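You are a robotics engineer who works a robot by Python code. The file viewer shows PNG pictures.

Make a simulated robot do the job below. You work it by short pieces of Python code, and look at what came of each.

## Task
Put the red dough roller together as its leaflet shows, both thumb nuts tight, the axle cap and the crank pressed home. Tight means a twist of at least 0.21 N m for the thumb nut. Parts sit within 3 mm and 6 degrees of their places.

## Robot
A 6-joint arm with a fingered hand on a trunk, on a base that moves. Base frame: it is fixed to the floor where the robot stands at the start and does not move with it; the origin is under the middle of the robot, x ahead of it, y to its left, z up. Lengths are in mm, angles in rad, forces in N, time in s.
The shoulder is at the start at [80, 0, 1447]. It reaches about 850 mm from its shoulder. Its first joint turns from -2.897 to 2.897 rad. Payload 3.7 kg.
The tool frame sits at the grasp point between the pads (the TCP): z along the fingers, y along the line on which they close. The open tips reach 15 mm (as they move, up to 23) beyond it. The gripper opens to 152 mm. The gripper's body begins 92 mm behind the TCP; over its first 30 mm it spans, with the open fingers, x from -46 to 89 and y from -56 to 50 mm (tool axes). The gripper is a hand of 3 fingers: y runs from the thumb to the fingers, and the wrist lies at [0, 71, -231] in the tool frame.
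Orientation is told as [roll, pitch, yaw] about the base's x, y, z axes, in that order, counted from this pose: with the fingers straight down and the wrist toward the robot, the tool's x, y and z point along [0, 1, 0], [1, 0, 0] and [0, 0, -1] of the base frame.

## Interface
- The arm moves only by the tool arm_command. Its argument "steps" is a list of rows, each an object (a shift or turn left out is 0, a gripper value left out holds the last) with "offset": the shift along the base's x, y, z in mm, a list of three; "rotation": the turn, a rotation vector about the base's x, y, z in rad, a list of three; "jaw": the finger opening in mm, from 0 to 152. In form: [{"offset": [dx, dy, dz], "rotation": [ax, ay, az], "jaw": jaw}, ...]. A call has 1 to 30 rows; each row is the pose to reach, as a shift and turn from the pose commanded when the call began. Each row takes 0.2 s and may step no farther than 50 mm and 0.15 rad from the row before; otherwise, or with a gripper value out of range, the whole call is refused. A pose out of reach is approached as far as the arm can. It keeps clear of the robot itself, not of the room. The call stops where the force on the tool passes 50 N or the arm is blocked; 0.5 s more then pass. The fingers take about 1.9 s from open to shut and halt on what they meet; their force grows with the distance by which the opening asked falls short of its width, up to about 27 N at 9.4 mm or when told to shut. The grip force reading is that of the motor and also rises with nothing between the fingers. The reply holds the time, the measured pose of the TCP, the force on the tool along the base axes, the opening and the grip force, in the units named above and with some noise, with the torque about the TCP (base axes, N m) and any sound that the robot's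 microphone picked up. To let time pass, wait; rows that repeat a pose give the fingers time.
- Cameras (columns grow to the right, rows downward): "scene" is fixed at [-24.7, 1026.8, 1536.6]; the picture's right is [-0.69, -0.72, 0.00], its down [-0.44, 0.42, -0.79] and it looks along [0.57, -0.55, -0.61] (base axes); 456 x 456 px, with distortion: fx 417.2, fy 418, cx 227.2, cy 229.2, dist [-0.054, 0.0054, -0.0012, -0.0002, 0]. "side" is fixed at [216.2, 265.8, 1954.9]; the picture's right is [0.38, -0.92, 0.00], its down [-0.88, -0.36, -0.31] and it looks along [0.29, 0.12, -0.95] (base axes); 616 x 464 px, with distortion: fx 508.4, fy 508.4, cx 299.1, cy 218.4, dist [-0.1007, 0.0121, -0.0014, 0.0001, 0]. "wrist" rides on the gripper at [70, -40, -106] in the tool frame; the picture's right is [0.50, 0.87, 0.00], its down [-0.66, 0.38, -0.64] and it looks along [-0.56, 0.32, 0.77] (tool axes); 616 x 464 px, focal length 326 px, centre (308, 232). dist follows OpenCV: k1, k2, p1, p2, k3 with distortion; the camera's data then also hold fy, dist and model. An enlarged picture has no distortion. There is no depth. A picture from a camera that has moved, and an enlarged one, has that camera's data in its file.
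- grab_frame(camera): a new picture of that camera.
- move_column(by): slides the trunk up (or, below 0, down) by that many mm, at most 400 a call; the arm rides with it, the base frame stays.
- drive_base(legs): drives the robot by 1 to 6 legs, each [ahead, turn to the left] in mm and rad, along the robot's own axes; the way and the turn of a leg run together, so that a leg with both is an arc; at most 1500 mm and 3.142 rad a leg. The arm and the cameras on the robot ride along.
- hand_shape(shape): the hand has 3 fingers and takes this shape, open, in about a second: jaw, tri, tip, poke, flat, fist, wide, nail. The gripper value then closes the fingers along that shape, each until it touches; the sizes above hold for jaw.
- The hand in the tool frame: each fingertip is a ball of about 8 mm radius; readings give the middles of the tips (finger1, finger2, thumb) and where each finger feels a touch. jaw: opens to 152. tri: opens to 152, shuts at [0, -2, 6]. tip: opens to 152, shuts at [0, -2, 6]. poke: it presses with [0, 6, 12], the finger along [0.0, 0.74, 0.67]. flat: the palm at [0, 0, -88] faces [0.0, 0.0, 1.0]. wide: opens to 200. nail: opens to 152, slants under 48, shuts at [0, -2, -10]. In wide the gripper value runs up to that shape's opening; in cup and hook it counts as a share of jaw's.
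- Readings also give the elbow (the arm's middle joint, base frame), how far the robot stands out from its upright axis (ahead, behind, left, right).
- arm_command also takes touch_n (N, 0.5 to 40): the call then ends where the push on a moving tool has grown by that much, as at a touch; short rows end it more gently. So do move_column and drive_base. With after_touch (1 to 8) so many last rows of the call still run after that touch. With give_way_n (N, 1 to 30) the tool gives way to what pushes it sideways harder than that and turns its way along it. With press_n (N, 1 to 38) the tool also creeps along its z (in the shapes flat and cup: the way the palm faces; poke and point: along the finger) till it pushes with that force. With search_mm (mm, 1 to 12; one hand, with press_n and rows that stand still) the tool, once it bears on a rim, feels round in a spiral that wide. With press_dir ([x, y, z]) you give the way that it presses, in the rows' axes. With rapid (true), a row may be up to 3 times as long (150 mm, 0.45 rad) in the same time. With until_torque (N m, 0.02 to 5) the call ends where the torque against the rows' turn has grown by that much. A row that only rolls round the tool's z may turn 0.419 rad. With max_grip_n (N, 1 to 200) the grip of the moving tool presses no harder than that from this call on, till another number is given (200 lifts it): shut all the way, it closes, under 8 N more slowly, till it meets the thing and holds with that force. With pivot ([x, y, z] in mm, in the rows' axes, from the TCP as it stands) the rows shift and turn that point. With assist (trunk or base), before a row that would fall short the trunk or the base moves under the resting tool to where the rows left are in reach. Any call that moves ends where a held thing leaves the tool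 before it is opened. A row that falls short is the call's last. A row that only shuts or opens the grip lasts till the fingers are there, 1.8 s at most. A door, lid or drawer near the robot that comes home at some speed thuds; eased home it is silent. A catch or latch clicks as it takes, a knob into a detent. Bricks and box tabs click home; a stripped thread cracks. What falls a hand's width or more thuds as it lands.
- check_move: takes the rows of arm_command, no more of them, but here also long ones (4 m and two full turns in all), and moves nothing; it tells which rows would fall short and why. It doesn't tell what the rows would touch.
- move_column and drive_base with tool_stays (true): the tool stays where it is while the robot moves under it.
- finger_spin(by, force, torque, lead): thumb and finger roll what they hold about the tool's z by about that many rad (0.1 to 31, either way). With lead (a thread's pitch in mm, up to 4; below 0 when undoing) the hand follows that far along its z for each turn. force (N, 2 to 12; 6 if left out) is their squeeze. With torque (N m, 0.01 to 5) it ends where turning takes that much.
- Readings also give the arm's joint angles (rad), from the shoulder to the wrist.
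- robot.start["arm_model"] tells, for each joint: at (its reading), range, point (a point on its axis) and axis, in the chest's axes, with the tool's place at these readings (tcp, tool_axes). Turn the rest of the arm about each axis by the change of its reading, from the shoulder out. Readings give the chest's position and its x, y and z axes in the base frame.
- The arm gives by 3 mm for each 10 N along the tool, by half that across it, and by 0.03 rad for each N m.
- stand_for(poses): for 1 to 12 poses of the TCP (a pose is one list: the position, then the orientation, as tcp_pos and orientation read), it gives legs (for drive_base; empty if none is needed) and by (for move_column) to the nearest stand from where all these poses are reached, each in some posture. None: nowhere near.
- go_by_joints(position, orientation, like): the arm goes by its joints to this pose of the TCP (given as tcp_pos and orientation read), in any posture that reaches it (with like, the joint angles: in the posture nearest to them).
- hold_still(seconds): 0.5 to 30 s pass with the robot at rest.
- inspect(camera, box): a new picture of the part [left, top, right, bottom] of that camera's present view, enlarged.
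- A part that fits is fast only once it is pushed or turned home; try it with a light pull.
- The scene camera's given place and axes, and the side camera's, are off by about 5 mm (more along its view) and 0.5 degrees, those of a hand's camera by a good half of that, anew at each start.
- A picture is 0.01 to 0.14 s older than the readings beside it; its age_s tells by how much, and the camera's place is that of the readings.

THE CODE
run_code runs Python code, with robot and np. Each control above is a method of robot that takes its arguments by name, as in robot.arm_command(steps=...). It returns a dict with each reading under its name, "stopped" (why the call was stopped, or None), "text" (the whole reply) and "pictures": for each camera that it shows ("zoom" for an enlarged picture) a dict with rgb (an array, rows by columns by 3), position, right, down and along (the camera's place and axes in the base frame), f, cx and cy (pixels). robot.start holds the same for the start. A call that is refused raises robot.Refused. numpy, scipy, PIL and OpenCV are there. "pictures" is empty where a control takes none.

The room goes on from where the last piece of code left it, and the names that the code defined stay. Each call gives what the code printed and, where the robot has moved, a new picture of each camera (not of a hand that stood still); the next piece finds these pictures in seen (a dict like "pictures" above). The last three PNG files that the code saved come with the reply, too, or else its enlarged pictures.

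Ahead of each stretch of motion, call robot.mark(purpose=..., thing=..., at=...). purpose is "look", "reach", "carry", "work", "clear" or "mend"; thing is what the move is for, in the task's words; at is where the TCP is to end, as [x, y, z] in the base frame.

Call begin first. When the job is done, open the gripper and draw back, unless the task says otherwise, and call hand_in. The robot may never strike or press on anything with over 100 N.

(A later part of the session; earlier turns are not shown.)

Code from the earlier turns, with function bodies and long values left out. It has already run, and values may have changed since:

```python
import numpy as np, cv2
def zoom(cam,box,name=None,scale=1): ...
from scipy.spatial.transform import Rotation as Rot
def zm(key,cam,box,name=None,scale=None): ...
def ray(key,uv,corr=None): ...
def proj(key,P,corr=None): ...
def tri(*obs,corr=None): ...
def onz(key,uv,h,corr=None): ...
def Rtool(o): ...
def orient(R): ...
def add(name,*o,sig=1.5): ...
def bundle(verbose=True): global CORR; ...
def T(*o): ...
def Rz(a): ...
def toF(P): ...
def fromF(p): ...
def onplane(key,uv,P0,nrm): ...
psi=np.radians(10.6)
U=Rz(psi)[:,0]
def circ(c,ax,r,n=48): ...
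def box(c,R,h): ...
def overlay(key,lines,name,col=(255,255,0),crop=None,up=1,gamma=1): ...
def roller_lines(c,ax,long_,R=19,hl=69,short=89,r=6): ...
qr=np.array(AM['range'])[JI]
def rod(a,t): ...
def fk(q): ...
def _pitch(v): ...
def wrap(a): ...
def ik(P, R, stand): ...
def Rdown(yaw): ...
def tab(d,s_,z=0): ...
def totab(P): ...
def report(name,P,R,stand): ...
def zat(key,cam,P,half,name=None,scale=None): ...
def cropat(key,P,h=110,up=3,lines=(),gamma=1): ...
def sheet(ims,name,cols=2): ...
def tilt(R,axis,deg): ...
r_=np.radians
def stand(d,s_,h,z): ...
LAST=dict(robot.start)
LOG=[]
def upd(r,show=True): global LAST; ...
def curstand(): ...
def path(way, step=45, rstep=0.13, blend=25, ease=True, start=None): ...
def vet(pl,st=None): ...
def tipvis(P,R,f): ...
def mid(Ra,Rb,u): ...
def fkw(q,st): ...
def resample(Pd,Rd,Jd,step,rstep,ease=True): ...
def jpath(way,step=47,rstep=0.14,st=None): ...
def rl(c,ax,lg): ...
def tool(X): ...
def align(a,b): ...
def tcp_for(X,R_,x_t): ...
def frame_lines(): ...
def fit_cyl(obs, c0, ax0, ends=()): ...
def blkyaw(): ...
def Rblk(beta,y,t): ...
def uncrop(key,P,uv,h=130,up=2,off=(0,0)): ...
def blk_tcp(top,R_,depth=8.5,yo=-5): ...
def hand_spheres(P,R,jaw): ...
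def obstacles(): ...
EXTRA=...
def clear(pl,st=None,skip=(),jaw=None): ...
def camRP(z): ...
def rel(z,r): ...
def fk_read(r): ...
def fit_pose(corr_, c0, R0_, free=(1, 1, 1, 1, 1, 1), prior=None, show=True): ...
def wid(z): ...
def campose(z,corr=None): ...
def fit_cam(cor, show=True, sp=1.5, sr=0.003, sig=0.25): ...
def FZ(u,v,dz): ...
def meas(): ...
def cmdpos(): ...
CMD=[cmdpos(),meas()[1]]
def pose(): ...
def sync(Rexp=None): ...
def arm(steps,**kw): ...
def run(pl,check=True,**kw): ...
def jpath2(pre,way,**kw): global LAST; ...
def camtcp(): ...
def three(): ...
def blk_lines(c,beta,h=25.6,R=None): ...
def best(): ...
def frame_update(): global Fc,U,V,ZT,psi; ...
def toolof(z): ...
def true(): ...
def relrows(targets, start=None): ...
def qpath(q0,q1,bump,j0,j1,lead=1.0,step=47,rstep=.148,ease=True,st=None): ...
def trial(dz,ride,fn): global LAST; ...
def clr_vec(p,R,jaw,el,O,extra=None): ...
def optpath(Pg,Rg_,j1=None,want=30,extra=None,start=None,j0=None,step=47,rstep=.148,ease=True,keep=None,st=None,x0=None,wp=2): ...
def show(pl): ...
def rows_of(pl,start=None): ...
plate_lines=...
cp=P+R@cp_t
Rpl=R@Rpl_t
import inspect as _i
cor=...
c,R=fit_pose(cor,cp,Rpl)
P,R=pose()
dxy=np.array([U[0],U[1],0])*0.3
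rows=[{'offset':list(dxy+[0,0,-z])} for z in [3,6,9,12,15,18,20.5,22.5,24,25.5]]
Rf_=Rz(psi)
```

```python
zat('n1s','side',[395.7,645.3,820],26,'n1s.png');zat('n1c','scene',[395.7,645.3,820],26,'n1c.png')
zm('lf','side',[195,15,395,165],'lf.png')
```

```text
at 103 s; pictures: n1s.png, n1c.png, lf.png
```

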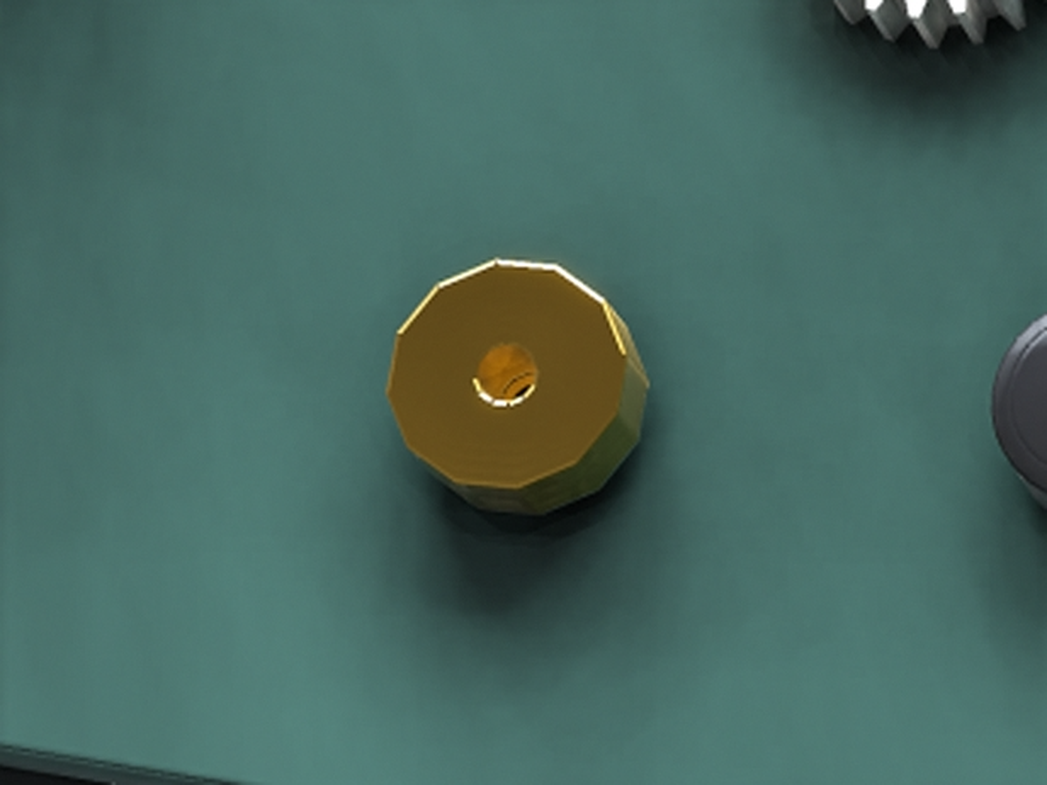

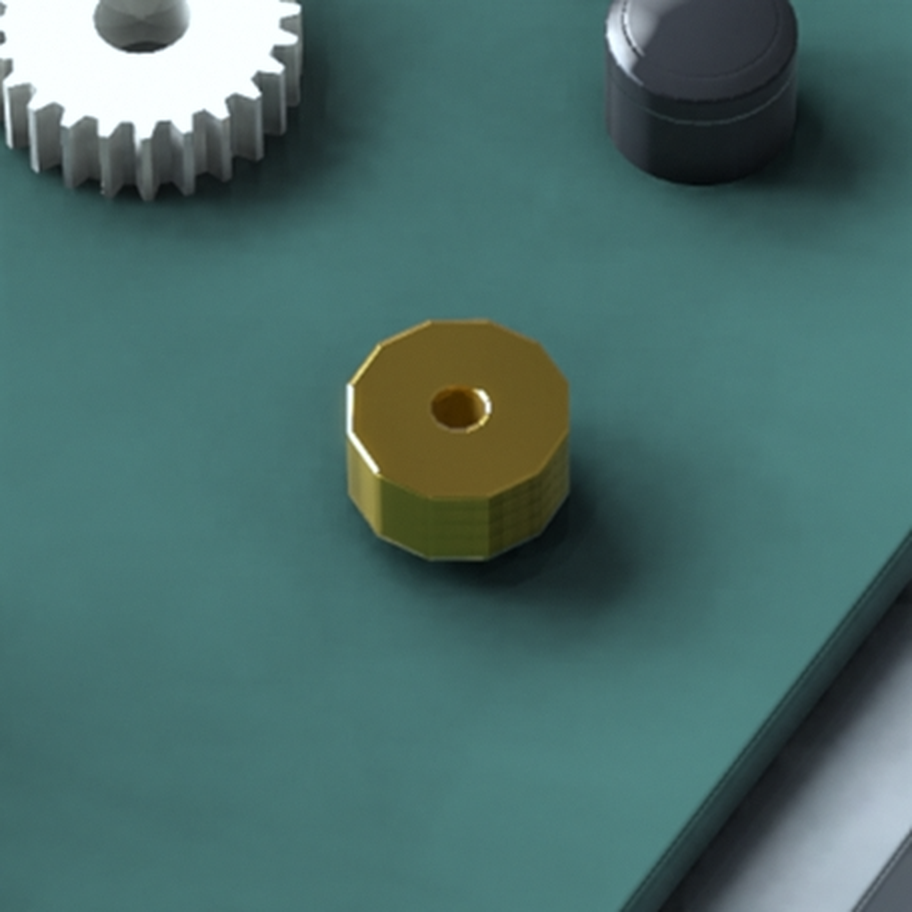

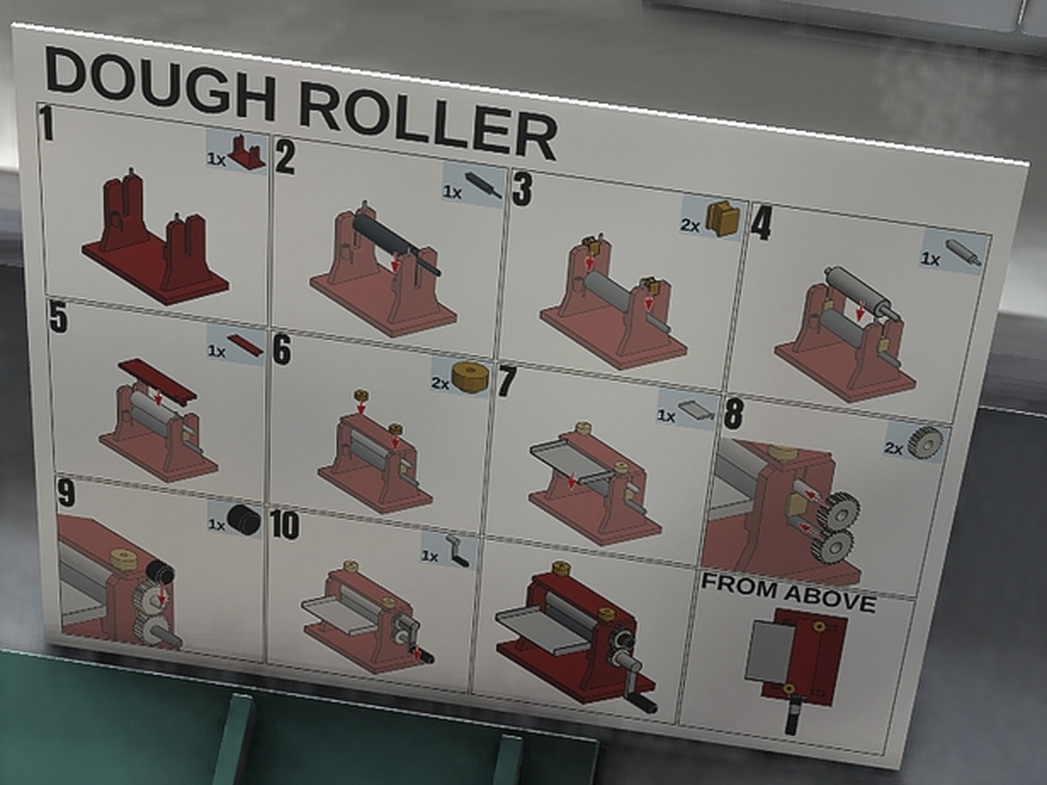

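```python
print(LAST['text'])
print([ (l['time_s'],l.get("joints allow a turn about the tool's z of"),l['joint angles'][6]) for l in LOG if "joints allow a turn about the tool's z of" in l][-25:])
vs=[(497,260),(557,266),(604,301),(626,357),(617,420),(578,468),(521,489),(459,482),(410,447),(387,393),(399,333),(438,286)]
print(tri([('n1s',np.mean(vs,0)),('n1c',(459,408))]))
W_=np.array([onz('n1s',v,828.5) for v in vs]); c=W_.mean(0); print(c,np.linalg.norm(W_-c,axis=1).round(1),(np.degrees(np.arctan2(*(W_-c)[:,[1,0]].T))%30).round())
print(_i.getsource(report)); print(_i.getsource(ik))
```

```text
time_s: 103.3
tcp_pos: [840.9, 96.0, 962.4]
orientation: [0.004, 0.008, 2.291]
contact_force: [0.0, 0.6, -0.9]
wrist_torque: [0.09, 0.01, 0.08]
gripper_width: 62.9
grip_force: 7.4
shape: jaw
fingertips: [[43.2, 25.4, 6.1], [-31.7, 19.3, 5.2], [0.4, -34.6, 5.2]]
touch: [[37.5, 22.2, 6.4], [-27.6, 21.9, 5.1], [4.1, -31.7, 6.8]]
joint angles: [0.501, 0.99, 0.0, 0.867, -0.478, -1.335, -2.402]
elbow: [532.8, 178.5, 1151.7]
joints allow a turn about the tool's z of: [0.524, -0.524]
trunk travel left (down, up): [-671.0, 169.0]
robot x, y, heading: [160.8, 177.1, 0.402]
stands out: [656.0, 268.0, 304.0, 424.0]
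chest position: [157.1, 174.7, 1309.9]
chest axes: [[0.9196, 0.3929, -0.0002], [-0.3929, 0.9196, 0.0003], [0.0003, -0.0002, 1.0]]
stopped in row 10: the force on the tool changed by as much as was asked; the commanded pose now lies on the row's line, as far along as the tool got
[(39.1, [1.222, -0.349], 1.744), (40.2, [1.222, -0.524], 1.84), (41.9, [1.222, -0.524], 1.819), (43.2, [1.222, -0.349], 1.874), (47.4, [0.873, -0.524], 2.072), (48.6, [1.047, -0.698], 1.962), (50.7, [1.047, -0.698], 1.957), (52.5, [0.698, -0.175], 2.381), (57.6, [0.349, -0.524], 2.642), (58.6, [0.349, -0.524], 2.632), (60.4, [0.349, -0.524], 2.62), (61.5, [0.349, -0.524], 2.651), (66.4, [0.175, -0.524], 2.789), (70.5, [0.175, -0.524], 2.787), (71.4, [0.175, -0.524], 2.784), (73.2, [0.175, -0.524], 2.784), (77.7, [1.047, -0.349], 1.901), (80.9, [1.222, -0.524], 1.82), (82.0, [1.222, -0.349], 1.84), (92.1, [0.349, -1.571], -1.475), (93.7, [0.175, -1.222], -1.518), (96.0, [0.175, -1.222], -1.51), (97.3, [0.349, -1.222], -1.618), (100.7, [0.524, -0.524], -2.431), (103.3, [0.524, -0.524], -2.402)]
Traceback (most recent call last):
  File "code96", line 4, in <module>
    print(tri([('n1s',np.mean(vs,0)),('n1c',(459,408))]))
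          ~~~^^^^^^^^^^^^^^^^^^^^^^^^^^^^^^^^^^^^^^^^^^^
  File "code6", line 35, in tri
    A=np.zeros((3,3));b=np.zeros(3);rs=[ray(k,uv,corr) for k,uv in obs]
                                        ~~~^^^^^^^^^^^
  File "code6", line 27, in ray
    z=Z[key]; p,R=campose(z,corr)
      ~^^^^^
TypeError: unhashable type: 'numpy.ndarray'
at 103 s; pictures: none, as the robot has not moved
```

```python
print(tri(('n1s',np.mean(vs,0)),('n1c',(459,408))))
W_=np.array([onz('n1s',v,828.5) for v in vs]); c=W_.mean(0); print(c,np.linalg.norm(W_-c,axis=1).round(1),(np.degrees(np.arctan2(*(W_-c)[:,[1,0]].T))%30).round())
print(qr)
```

```text
(array([395.82, 645.51, 828.09]), [0.02, 0.02])
[395.76 645.37 828.5 ] [14.1 14.  13.8 13.7 14.1 14.3 13.9 13.7 13.7 14.  13.9 13.9] [2. 3. 3. 2. 0. 1. 3. 3. 2. 2. 1. 2.]
[[-2.86  2.86]
 [-1.15  2.16]
 [ 0.03  2.57]
 [-2.86  2.86]
 [-2.01  0.96]
 [-3.    3.  ]]
at 103 s; pictures: none, as the robot has not moved
```

```python
st=curstand()
sL=FZ(20,81,17);sR=FZ(-20,-81,17); n1=np.array([395.8,645.4,814]); n2=np.array([386.5,813.2,814])
for zc in (1310,1260,1210,1160):
  s_=(st[0],st[1],st[2],zc); print('chest',zc)
  for nme,P in [('sL',sL),('sR',sR),('n1',n1),('n2',n2)]:
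    out=[]
    for y in range(-180,180,20):
        o,D=ik(P,Rdown(r_(y)),s_)
        if o and o[0][1]>0: out.append('%d:(%.2f,J7 %.1f,D%.0f)'%(y,o[0][1],o[0][0][5],D))
    print('  ',nme,' '.join(out))
```

```text
chest 1310
   sL -160:(0.27,J7 2.7,D545) -140:(0.54,J7 2.4,D560) -120:(0.44,J7 2.0,D580) -100:(0.39,J7 1.6,D604) 100:(0.39,J7 -1.8,D597) 120:(0.47,J7 -2.1,D574) 140:(0.52,J7 -2.5,D555) 160:(0.17,J7 -2.8,D543)
   sR -180:(0.21,J7 2.8,D565) -160:(0.59,J7 2.4,D578) -140:(0.56,J7 2.0,D597) 100:(0.50,J7 -1.9,D601) 120:(0.65,J7 -2.4,D580) 140:(0.27,J7 -2.7,D567)
   n1 -180:(0.40,J7 -1.9,D522) -160:(0.58,J7 -2.2,D503) -140:(0.46,J7 -2.5,D488) -120:(0.06,J7 -2.9,D480) -100:(0.08,J7 2.9,D480) -80:(0.48,J7 2.5,D488) -60:(0.57,J7 2.2,D504) -40:(0.39,J7 1.9,D523) -20:(0.22,J7 1.5,D544) 0:(0.07,J7 1.2,D565) 140:(0.08,J7 -1.2,D564) 160:(0.23,J7 -1.6,D543)
   n2 
chest 1260
   sL -160:(0.24,J7 2.8,D538) -140:(0.43,J7 2.4,D552) -120:(0.34,J7 2.1,D573) -100:(0.26,J7 1.7,D597) 100:(0.27,J7 -1.8,D590) 120:(0.37,J7 -2.2,D567) 140:(0.46,J7 -2.5,D547) 160:(0.14,J7 -2.9,D535)
   sR -180:(0.18,J7 2.8,D558) -160:(0.53,J7 2.5,D570) -140:(0.47,J7 2.1,D590) 100:(0.47,J7 -2.0,D594) 120:(0.54,J7 -2.4,D573) 140:(0.24,J7 -2.8,D559)
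   n1 -180:(0.27,J7 -2.0,D498) -160:(0.43,J7 -2.3,D478) -140:(0.39,J7 -2.6,D462) -120:(0.03,J7 -3.0,D454) -100:(0.06,J7 2.9,D454) -80:(0.41,J7 2.6,D463) -60:(0.42,J7 2.3,D479) -40:(0.26,J7 2.0,D500) -20:(0.09,J7 1.7,D522) 160:(0.10,J7 -1.7,D521)
   n2 -120:(0.27,J7 -2.7,D599) -80:(0.44,J7 2.5,D603)
chest 1210
   sL -160:(0.21,J7 2.8,D534) -140:(0.34,J7 2.5,D549) -120:(0.25,J7 2.2,D570) -100:(0.17,J7 1.8,D594) 100:(0.19,J7 -1.9,D587) 120:(0.28,J7 -2.3,D563) 140:(0.36,J7 -2.6,D544) 160:(0.12,J7 -2.9,D532)
   sR -180:(0.16,J7 2.8,D554) -160:(0.45,J7 2.5,D567) -140:(0.39,J7 2.2,D587) 100:(0.38,J7 -2.1,D591) 120:(0.44,J7 -2.5,D570) 140:(0.21,J7 -2.8,D556)
   n1 -180:(0.15,J7 -2.1,D479) -160:(0.29,J7 -2.4,D458) -140:(0.33,J7 -2.7,D441) -120:(0.01,J7 -3.0,D433) -100:(0.03,J7 3.0,D433) -80:(0.35,J7 2.7,D442) -60:(0.28,J7 2.4,D459) -40:(0.14,J7 2.1,D480)
   n2 -140:(0.62,J7 -2.4,D594) -120:(0.20,J7 -2.8,D583) -80:(0.40,J7 2.6,D587) -60:(0.47,J7 2.2,D602)
chest 1160
   sL -160:(0.18,J7 2.8,D536) -140:(0.27,J7 2.5,D550) -120:(0.19,J7 2.2,D571) -100:(0.12,J7 1.9,D595) 100:(0.13,J7 -2.0,D588) 120:(0.21,J7 -2.3,D565) 140:(0.28,J7 -2.6,D545) 160:(0.10,J7 -2.9,D533)
   sR -180:(0.14,J7 2.9,D556) -160:(0.38,J7 2.5,D569) -140:(0.32,J7 2.2,D588) 100:(0.32,J7 -2.2,D592) 120:(0.37,J7 -2.5,D571) 140:(0.19,J7 -2.8,D557)
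   n1 -180:(0.03,J7 -2.2,D464) -160:(0.16,J7 -2.5,D442) -140:(0.26,J7 -2.7,D425) -100:(0.01,J7 3.0,D416) -80:(0.25,J7 2.7,D426) -60:(0.16,J7 2.4,D443) -40:(0.03,J7 2.2,D465)
   n2 -160:(0.49,J7 -2.0,D601) -140:(0.56,J7 -2.4,D582) -120:(0.17,J7 -2.8,D571) -80:(0.34,J7 2.7,D575) -60:(0.68,J7 2.3,D590)
at 103 s; pictures: none, as the robot has not moved
```

```python
zat('stw','wrist',FZ(20,81,12),40,'stw.png');zat('stc','scene',FZ(20,81,12),10,'stc.png');zat('sts','side',FZ(-20,-81,12),14,'sts.png')
```

```text
at 103 s; pictures: stw.png, stc.png, sts.png
```

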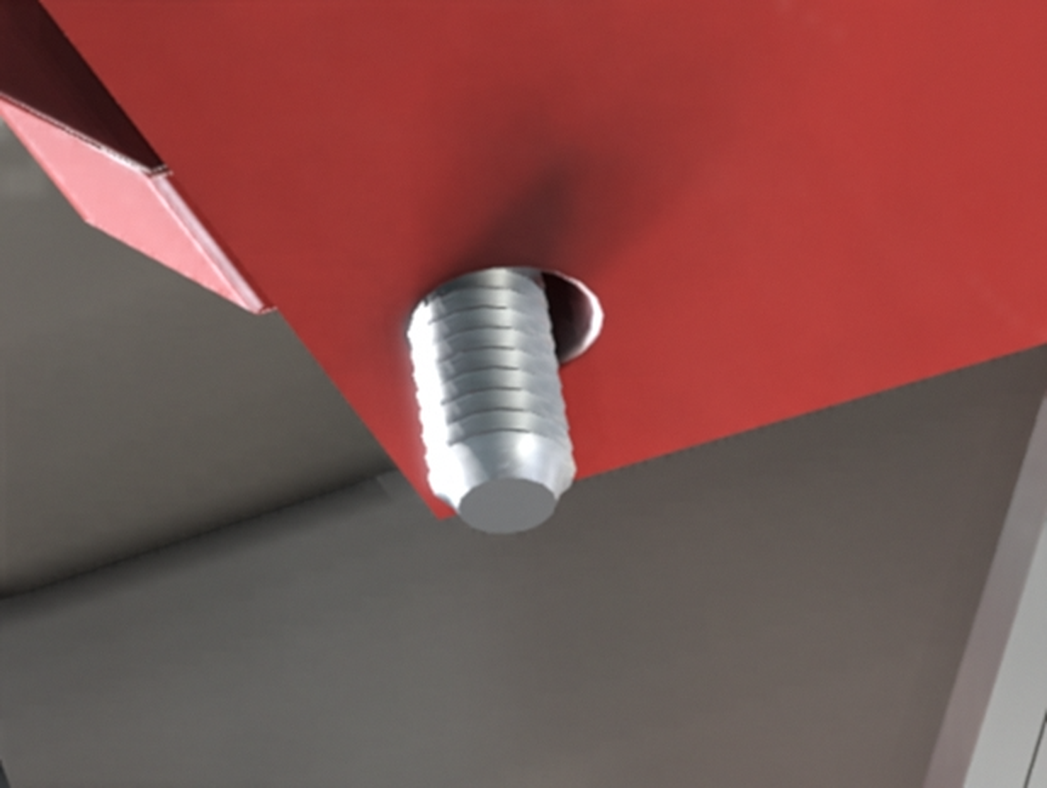

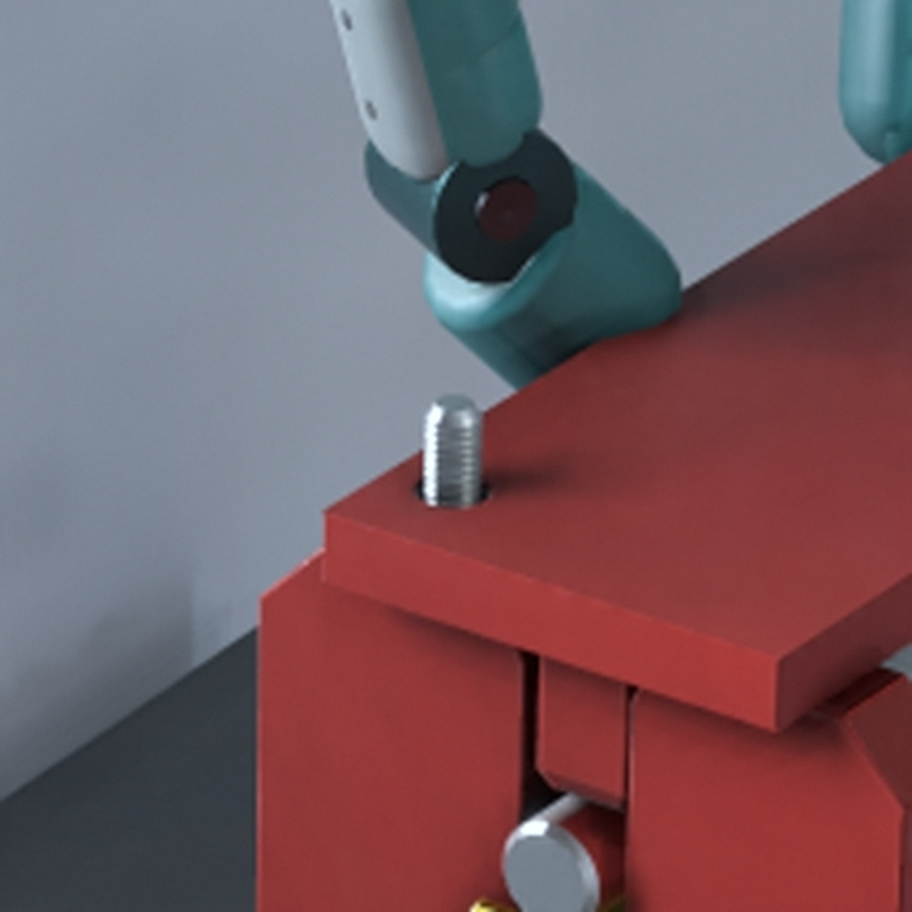

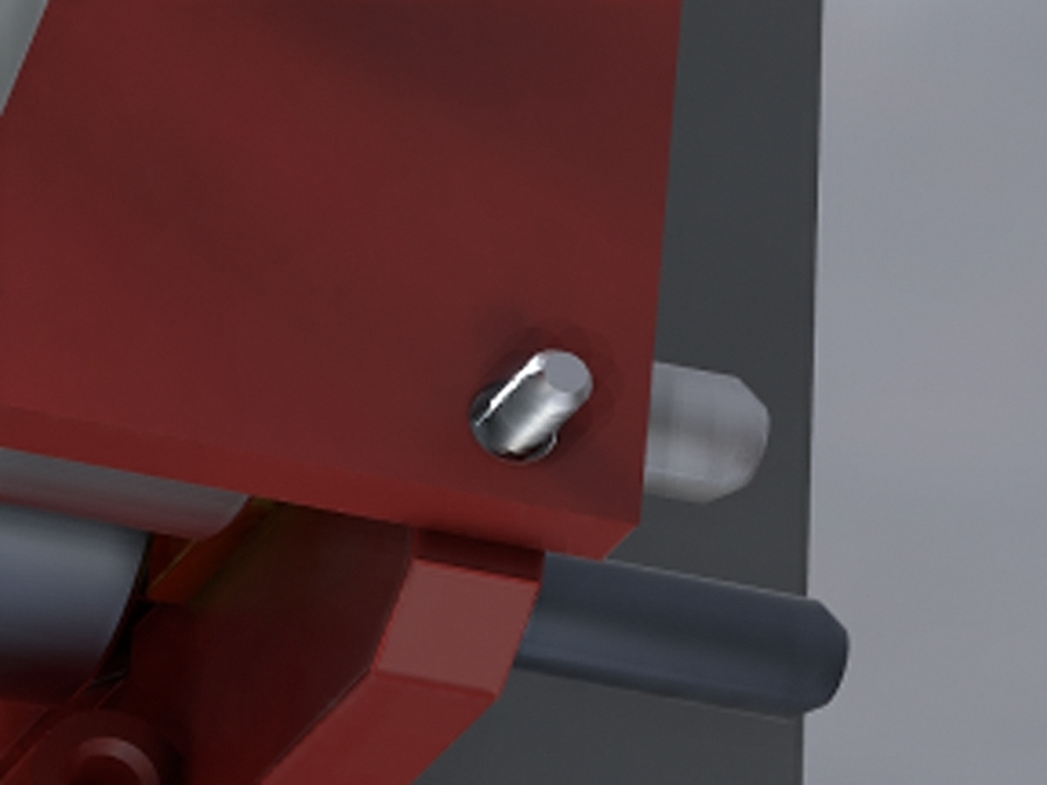

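```python
EXTRA['topplate']=(FZ(0,0,4),Rz(psi),[28,93,4])
Rn1=Rdown(r_(-163)); n1=np.array([395.8,645.45,828.2])
Gn1=np.array([n1[0],n1[1],828.0])
P,R=pose()
def plan():
    pre=[(P+[0,0,14],R,None),(P+[0,0,45],R,None)]
    main=optpath(Gn1+[0,0,45],Rn1,j1=50,start=(P+[0,0,45],R),j0=150,want=30)
    return pre+main
LASTw=LAST['gripper_width']
pl=plan(); show(pl); print(len(pl))
```

```text
rows 19 Dmax 575 joint margin 0.24 max dq 0.10 lowest elbow [-115.  309. 1018.]
clear {'light': (11, 0, 9), 'topplate': (-7, 0, 9)}
[[ 373.  376.  374.  355.  323.  285.  242.  189.  124.   67.]
 [-100.  -76.   17.  108.  194.  276.  355.  431.  497.  537.]
 [ 977. 1007.  999.  986.  965.  940.  915.  896.  882.  873.]]
19
at 103 s; pictures: none, as the robot has not moved
```

```python
robot.mark(purpose='clear',thing='top plate',at=list(P))
r=upd(robot.hand_shape(shape='tip')); sync(CMD[1])
P,R=pose()
pre=[(P+[0,0,14],R,None),(P+[0,0,42],R,None)]
main=optpath(Gn1+[0,0,45],Rn1,j1=50,start=(P+[0,0,42],R),want=30,ease=True)
pl=pre+main; show(pl)
robot.mark(purpose='reach',thing='first thumb nut',at=list(Gn1))
r=run(pl); three()
zat('w40','wrist',n1,150,'w40.png'); zat('c40','scene',n1+[0,0,25],40,'c40.png'); zat('s40','side',FZ(0,0,8),70,'s40.png')
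```

```text
t 104.2 tcp [840.5, 96.4, 961.9] o [0.007, 0.009, 2.288] F [-0.4, -0.2, -0.7] T [0.02, 0.01, -0.01] w 143.0 gf 0.0 
  tips [[72.1, 42.0, 6.5], [-71.9, 41.9, 6.8], [0.2, -83.3, 6.6]] q [0.499, 0.988, 0.0, 0.873, -0.48, -1.337, -2.4] chest z 1309.9 
  stopped: None {}
rows 20 Dmax 574 joint margin 0.28 max dq 0.11 lowest elbow [-115.  309. 1018.]
clear {'plateL': (10, 0, 19), 'plateR': (12, 0, 29), 'studL': (23, 0, 18), 'topplate': (18, 0, 18)}
[[ 373.  376.  374.  358.  336.  314.  294.  249.  176.   89.]
 [-100.  -76.   17.  107.  194.  280.  365.  443.  500.  532.]
 [ 978. 1005. 1000.  984.  959.  929.  906.  898.  889.  876.]]
t 108.7 tcp [397.0, 643.7, 874.2] o [-0.005, -0.005, -2.845] F [-0.3, 0.1, -0.2] T [0.0, 0.01, 0.03] w 48.3 gf 0.0 
  tips [[28.3, 16.9, 6.1], [-29.5, 16.6, 6.4], [-0.3, -33.4, 7.7]] q [-0.934, 0.445, 0.0, 1.597, -0.583, -1.628, -2.26] chest z 1309.9 
  stopped: None {"joints allow a turn about the tool's z of": [0.698, -0.698]}
  cmd [395.49 644.91 873.53] meas-cmd [ 1.51 -1.21  0.67]
  cmd [395.49 644.91 873.53] meas-cmd [ 1.51 -1.21  0.67] cam-cmd [ 0.04 -1.25  0.91] fk-cmd [ 0.04 -0.65  0.2 ]
at 109 s; pictures: scene, wrist, side, w40.png, c40.png, s40.png
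```

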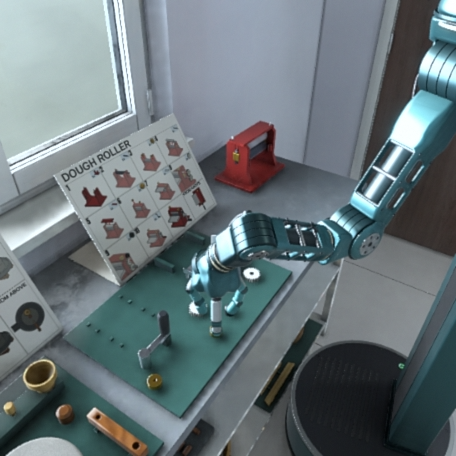

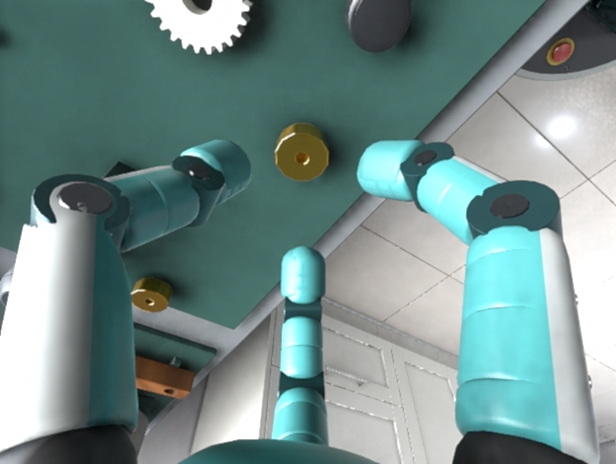

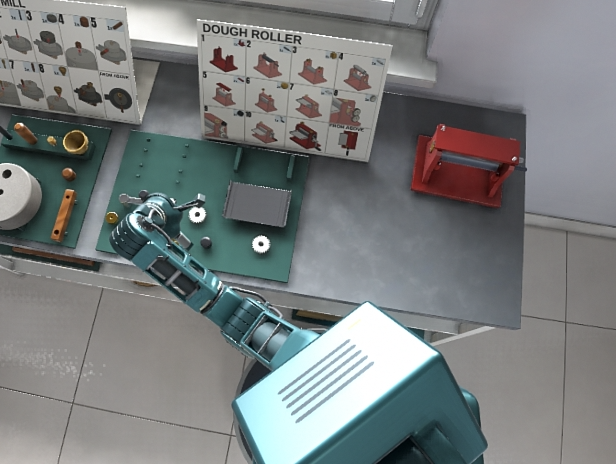

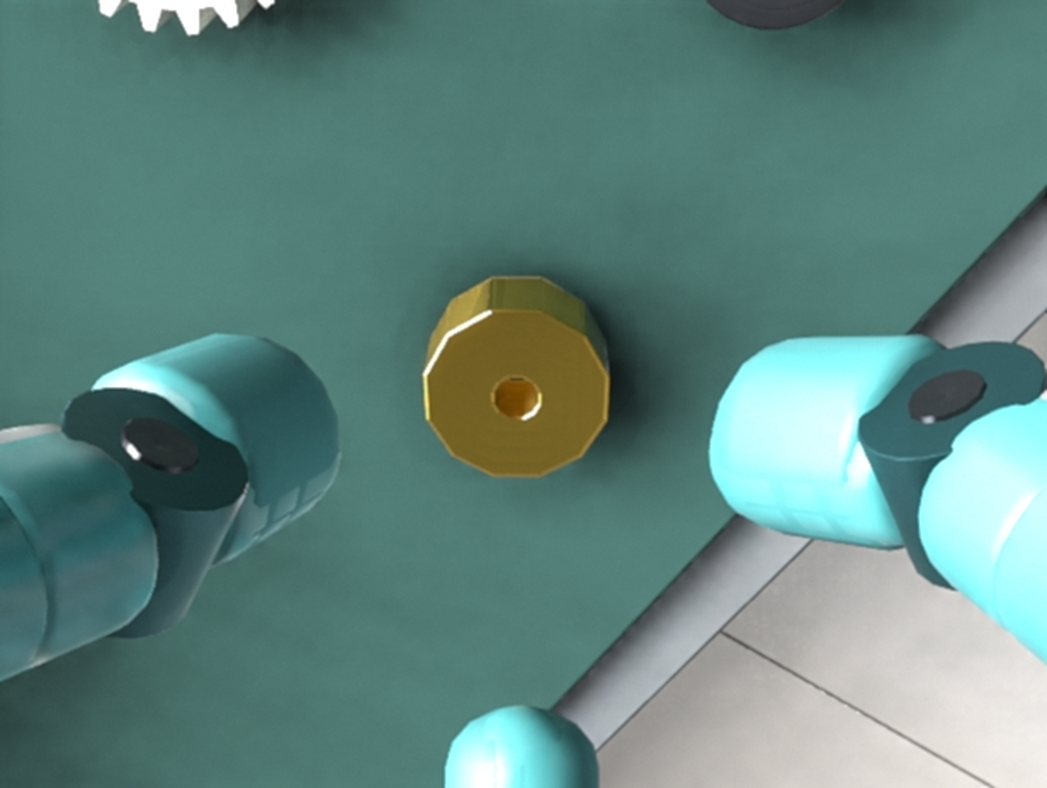

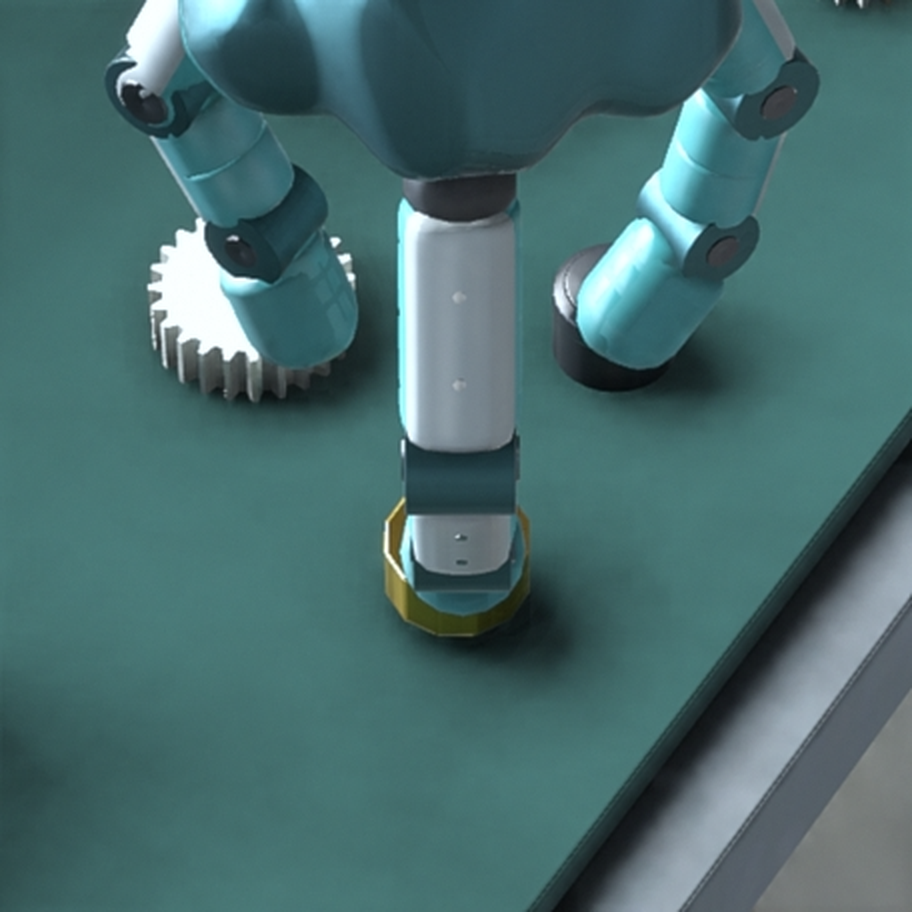

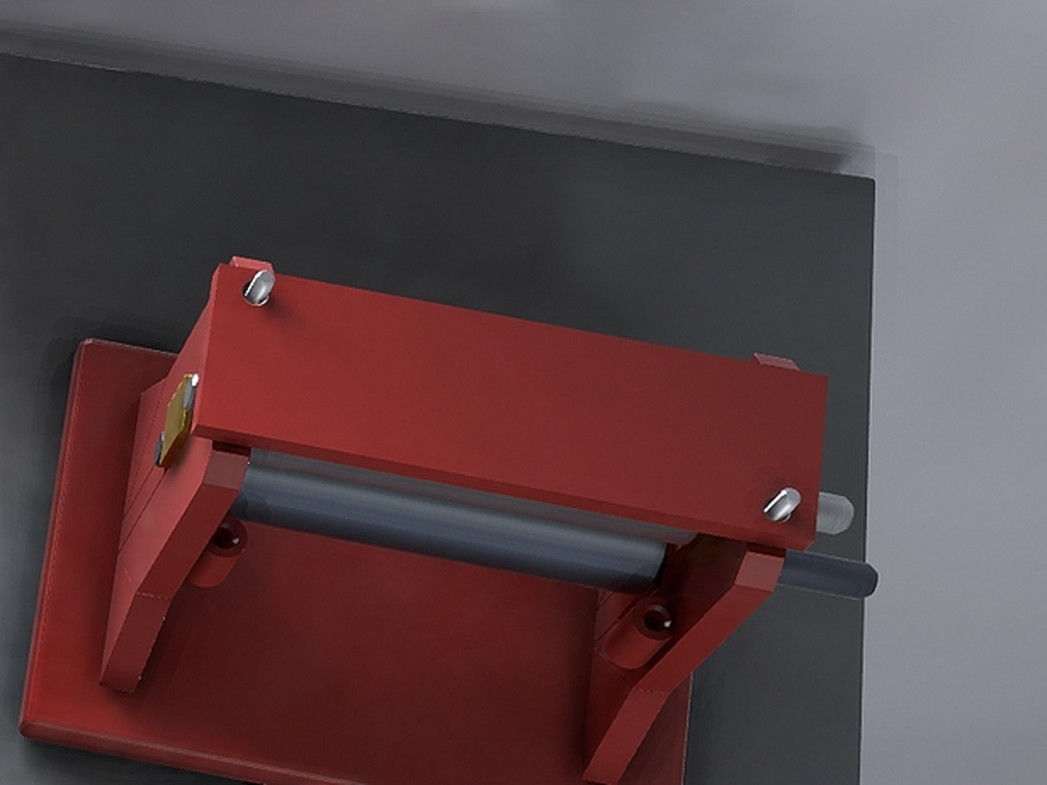

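```python
nw=onz('w40',(517,395),828.2); print(nw, camtcp(), best()[0])
Pb,_=best(); P,R=pose()
d=np.r_[(0.5*(nw-camtcp())+0.5*(n1-Pb))[:2],828.0-Pb[2]]; print(d)
pl=path([(P+d,Rn1,40)],step=22)+[(P+d,Rn1,0)]*5
r=run(pl,max_grip_n=7); three()
zat('w41','wrist',n1,110,'w41.png'); zat('c41','scene',n1+[0,0,0],30,'c41.png')
```

```text
[396.6  646.32 828.2 ] [395.53 643.66 874.44] [396.02 643.87 874.12]
[  0.43   2.12 -46.12]
t 111.8 tcp [396.5, 647.6, 827.8] o [0.003, -0.001, -2.846] F [-0.5, 0.7, 0.8] T [0.0, -0.02, 0.01] w 21.4 gf 5.4 
  tips [[17.7, 11.0, 6.0], [-17.0, 10.5, 6.1], [0.4, -19.1, 7.1]] q [-0.935, 0.426, 0.0, 1.45, -0.59, -1.494, -2.171] chest z 1309.9 
  stopped: None {'mean force': [-0.33, -0.22, -0.33], 'touch': [[13.1, 6.6, 6.3], [-11.6, 6.6, 5.9], [0.2, -13.3, 6.6]], "joints allow a turn about the tool's z of": [1.047, -0.698]}
  cmd [396.13 647.74 827.13] meas-cmd [ 0.37 -0.14  0.67]
  cmd [396.13 647.74 827.13] meas-cmd [ 0.37 -0.14  0.67] cam-cmd [ 0.48 -0.44  1.23] fk-cmd [1.26 0.43 1.09]
at 112 s; pictures: scene, wrist, side, w41.png, c41.png
```

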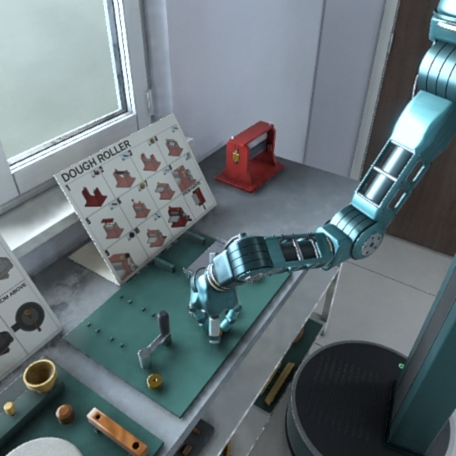

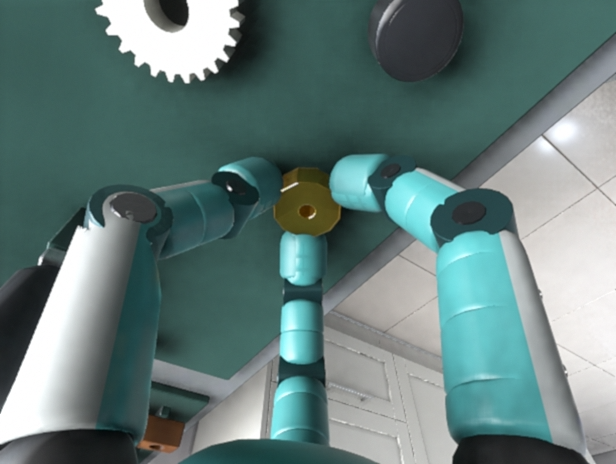

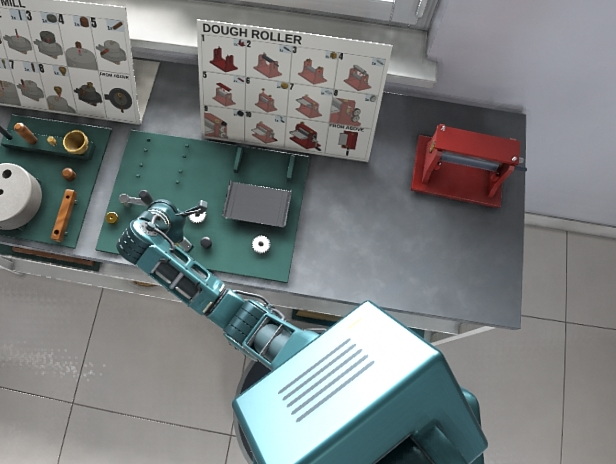

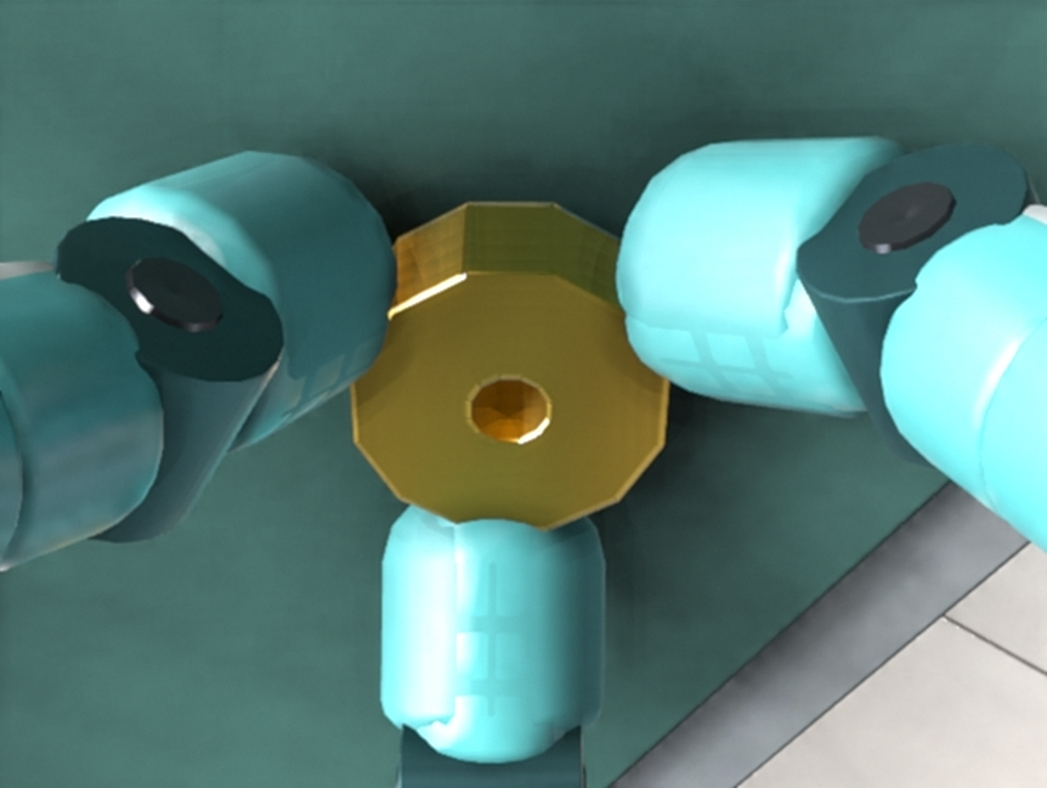

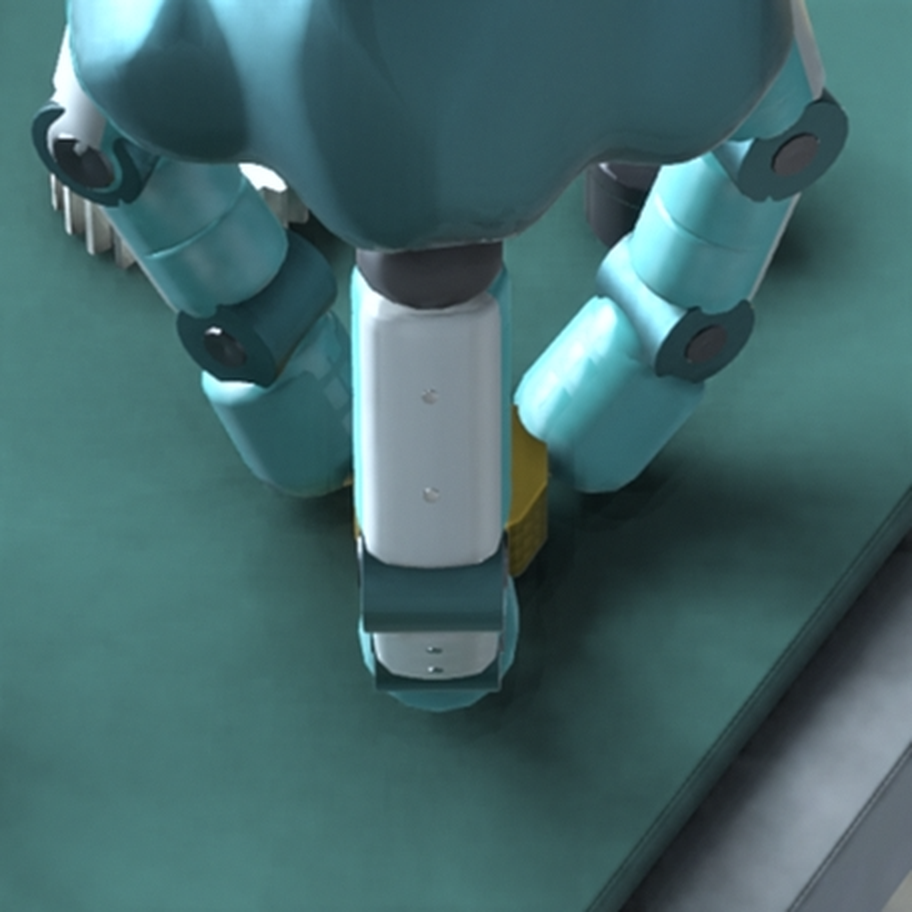

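```python
P,R=pose()
Rs_=Rdown(r_(124)); nut_t=np.array([0.6,0,0.0])
Hs_=tcp_for(FZ(-20,-81,16.8+16.6+20),Rs_,nut_t)
ex=(np.array([[0,0,8.]]),np.array([16.]))
pre=[(P+[0,0,8],R,None),(P+[0,0,30],R,None)]
main=optpath(Hs_,Rs_,start=(P+[0,0,30],R),want=35)
pl=pre+main; show(pl)
```

```text
rows 21 Dmax 572 joint margin 0.22 max dq 0.10 lowest elbow [-118.  303. 1014.]
clear {'table': (4, 0, 19), 'studR': (25, 20, 29)}
[[  68.   85.  147.  202.  251.  294.  330.  355.  363.  352.  333.]
 [ 539.  526.  462.  388.  309.  227.  148.   68.  -21. -113. -179.]
 [ 835.  865.  892.  906.  910.  924.  956.  998. 1023. 1019. 1006.]]
at 112 s; pictures: none, as the robot has not moved
```

```python
robot.mark(purpose='carry',thing='first thumb nut',at=list(Hs_-[0,0,23]))
r=run(pl); three()
zat('w42','wrist',FZ(-20,-81,30),110,'w42.png'); zat('c42','scene',FZ(-20,-81,30),15,'c42.png'); zat('s42','side',FZ(-20,-81,30),25,'s42.png')
```

```text
t 116.5 tcp [819.8, 9.2, 1005.2] o [0.004, 0.0, 2.169] F [0.4, 0.1, -0.3] T [0.01, 0.01, 0.04] w 22.7 gf 7.1 
  tips [[18.5, 9.7, 5.9], [-17.0, 10.5, 6.1], [0.1, -19.5, 5.9]] q [0.651, 1.033, 0.0, 0.939, -0.449, -1.428, -2.477] chest z 1309.9 
  stopped: None {'touch': [[12.9, 6.3, 6.4], [-12.5, 7.4, 4.8], [0.0, -12.8, 5.4]], "joints allow a turn about the tool's z of": [0.524, -0.524]}
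  cmd [ 819.86    9.79 1005.63] meas-cmd [-0.06 -0.59 -0.43]
  cmd [ 819.86    9.79 1005.63] meas-cmd [-0.06 -0.59 -0.43] cam-cmd [-2.29  0.13  0.7 ] fk-cmd [-1.47 -1.18 -0.97]
at 116 s; pictures: scene, wrist, side, w42.png, c42.png, s42.png
```

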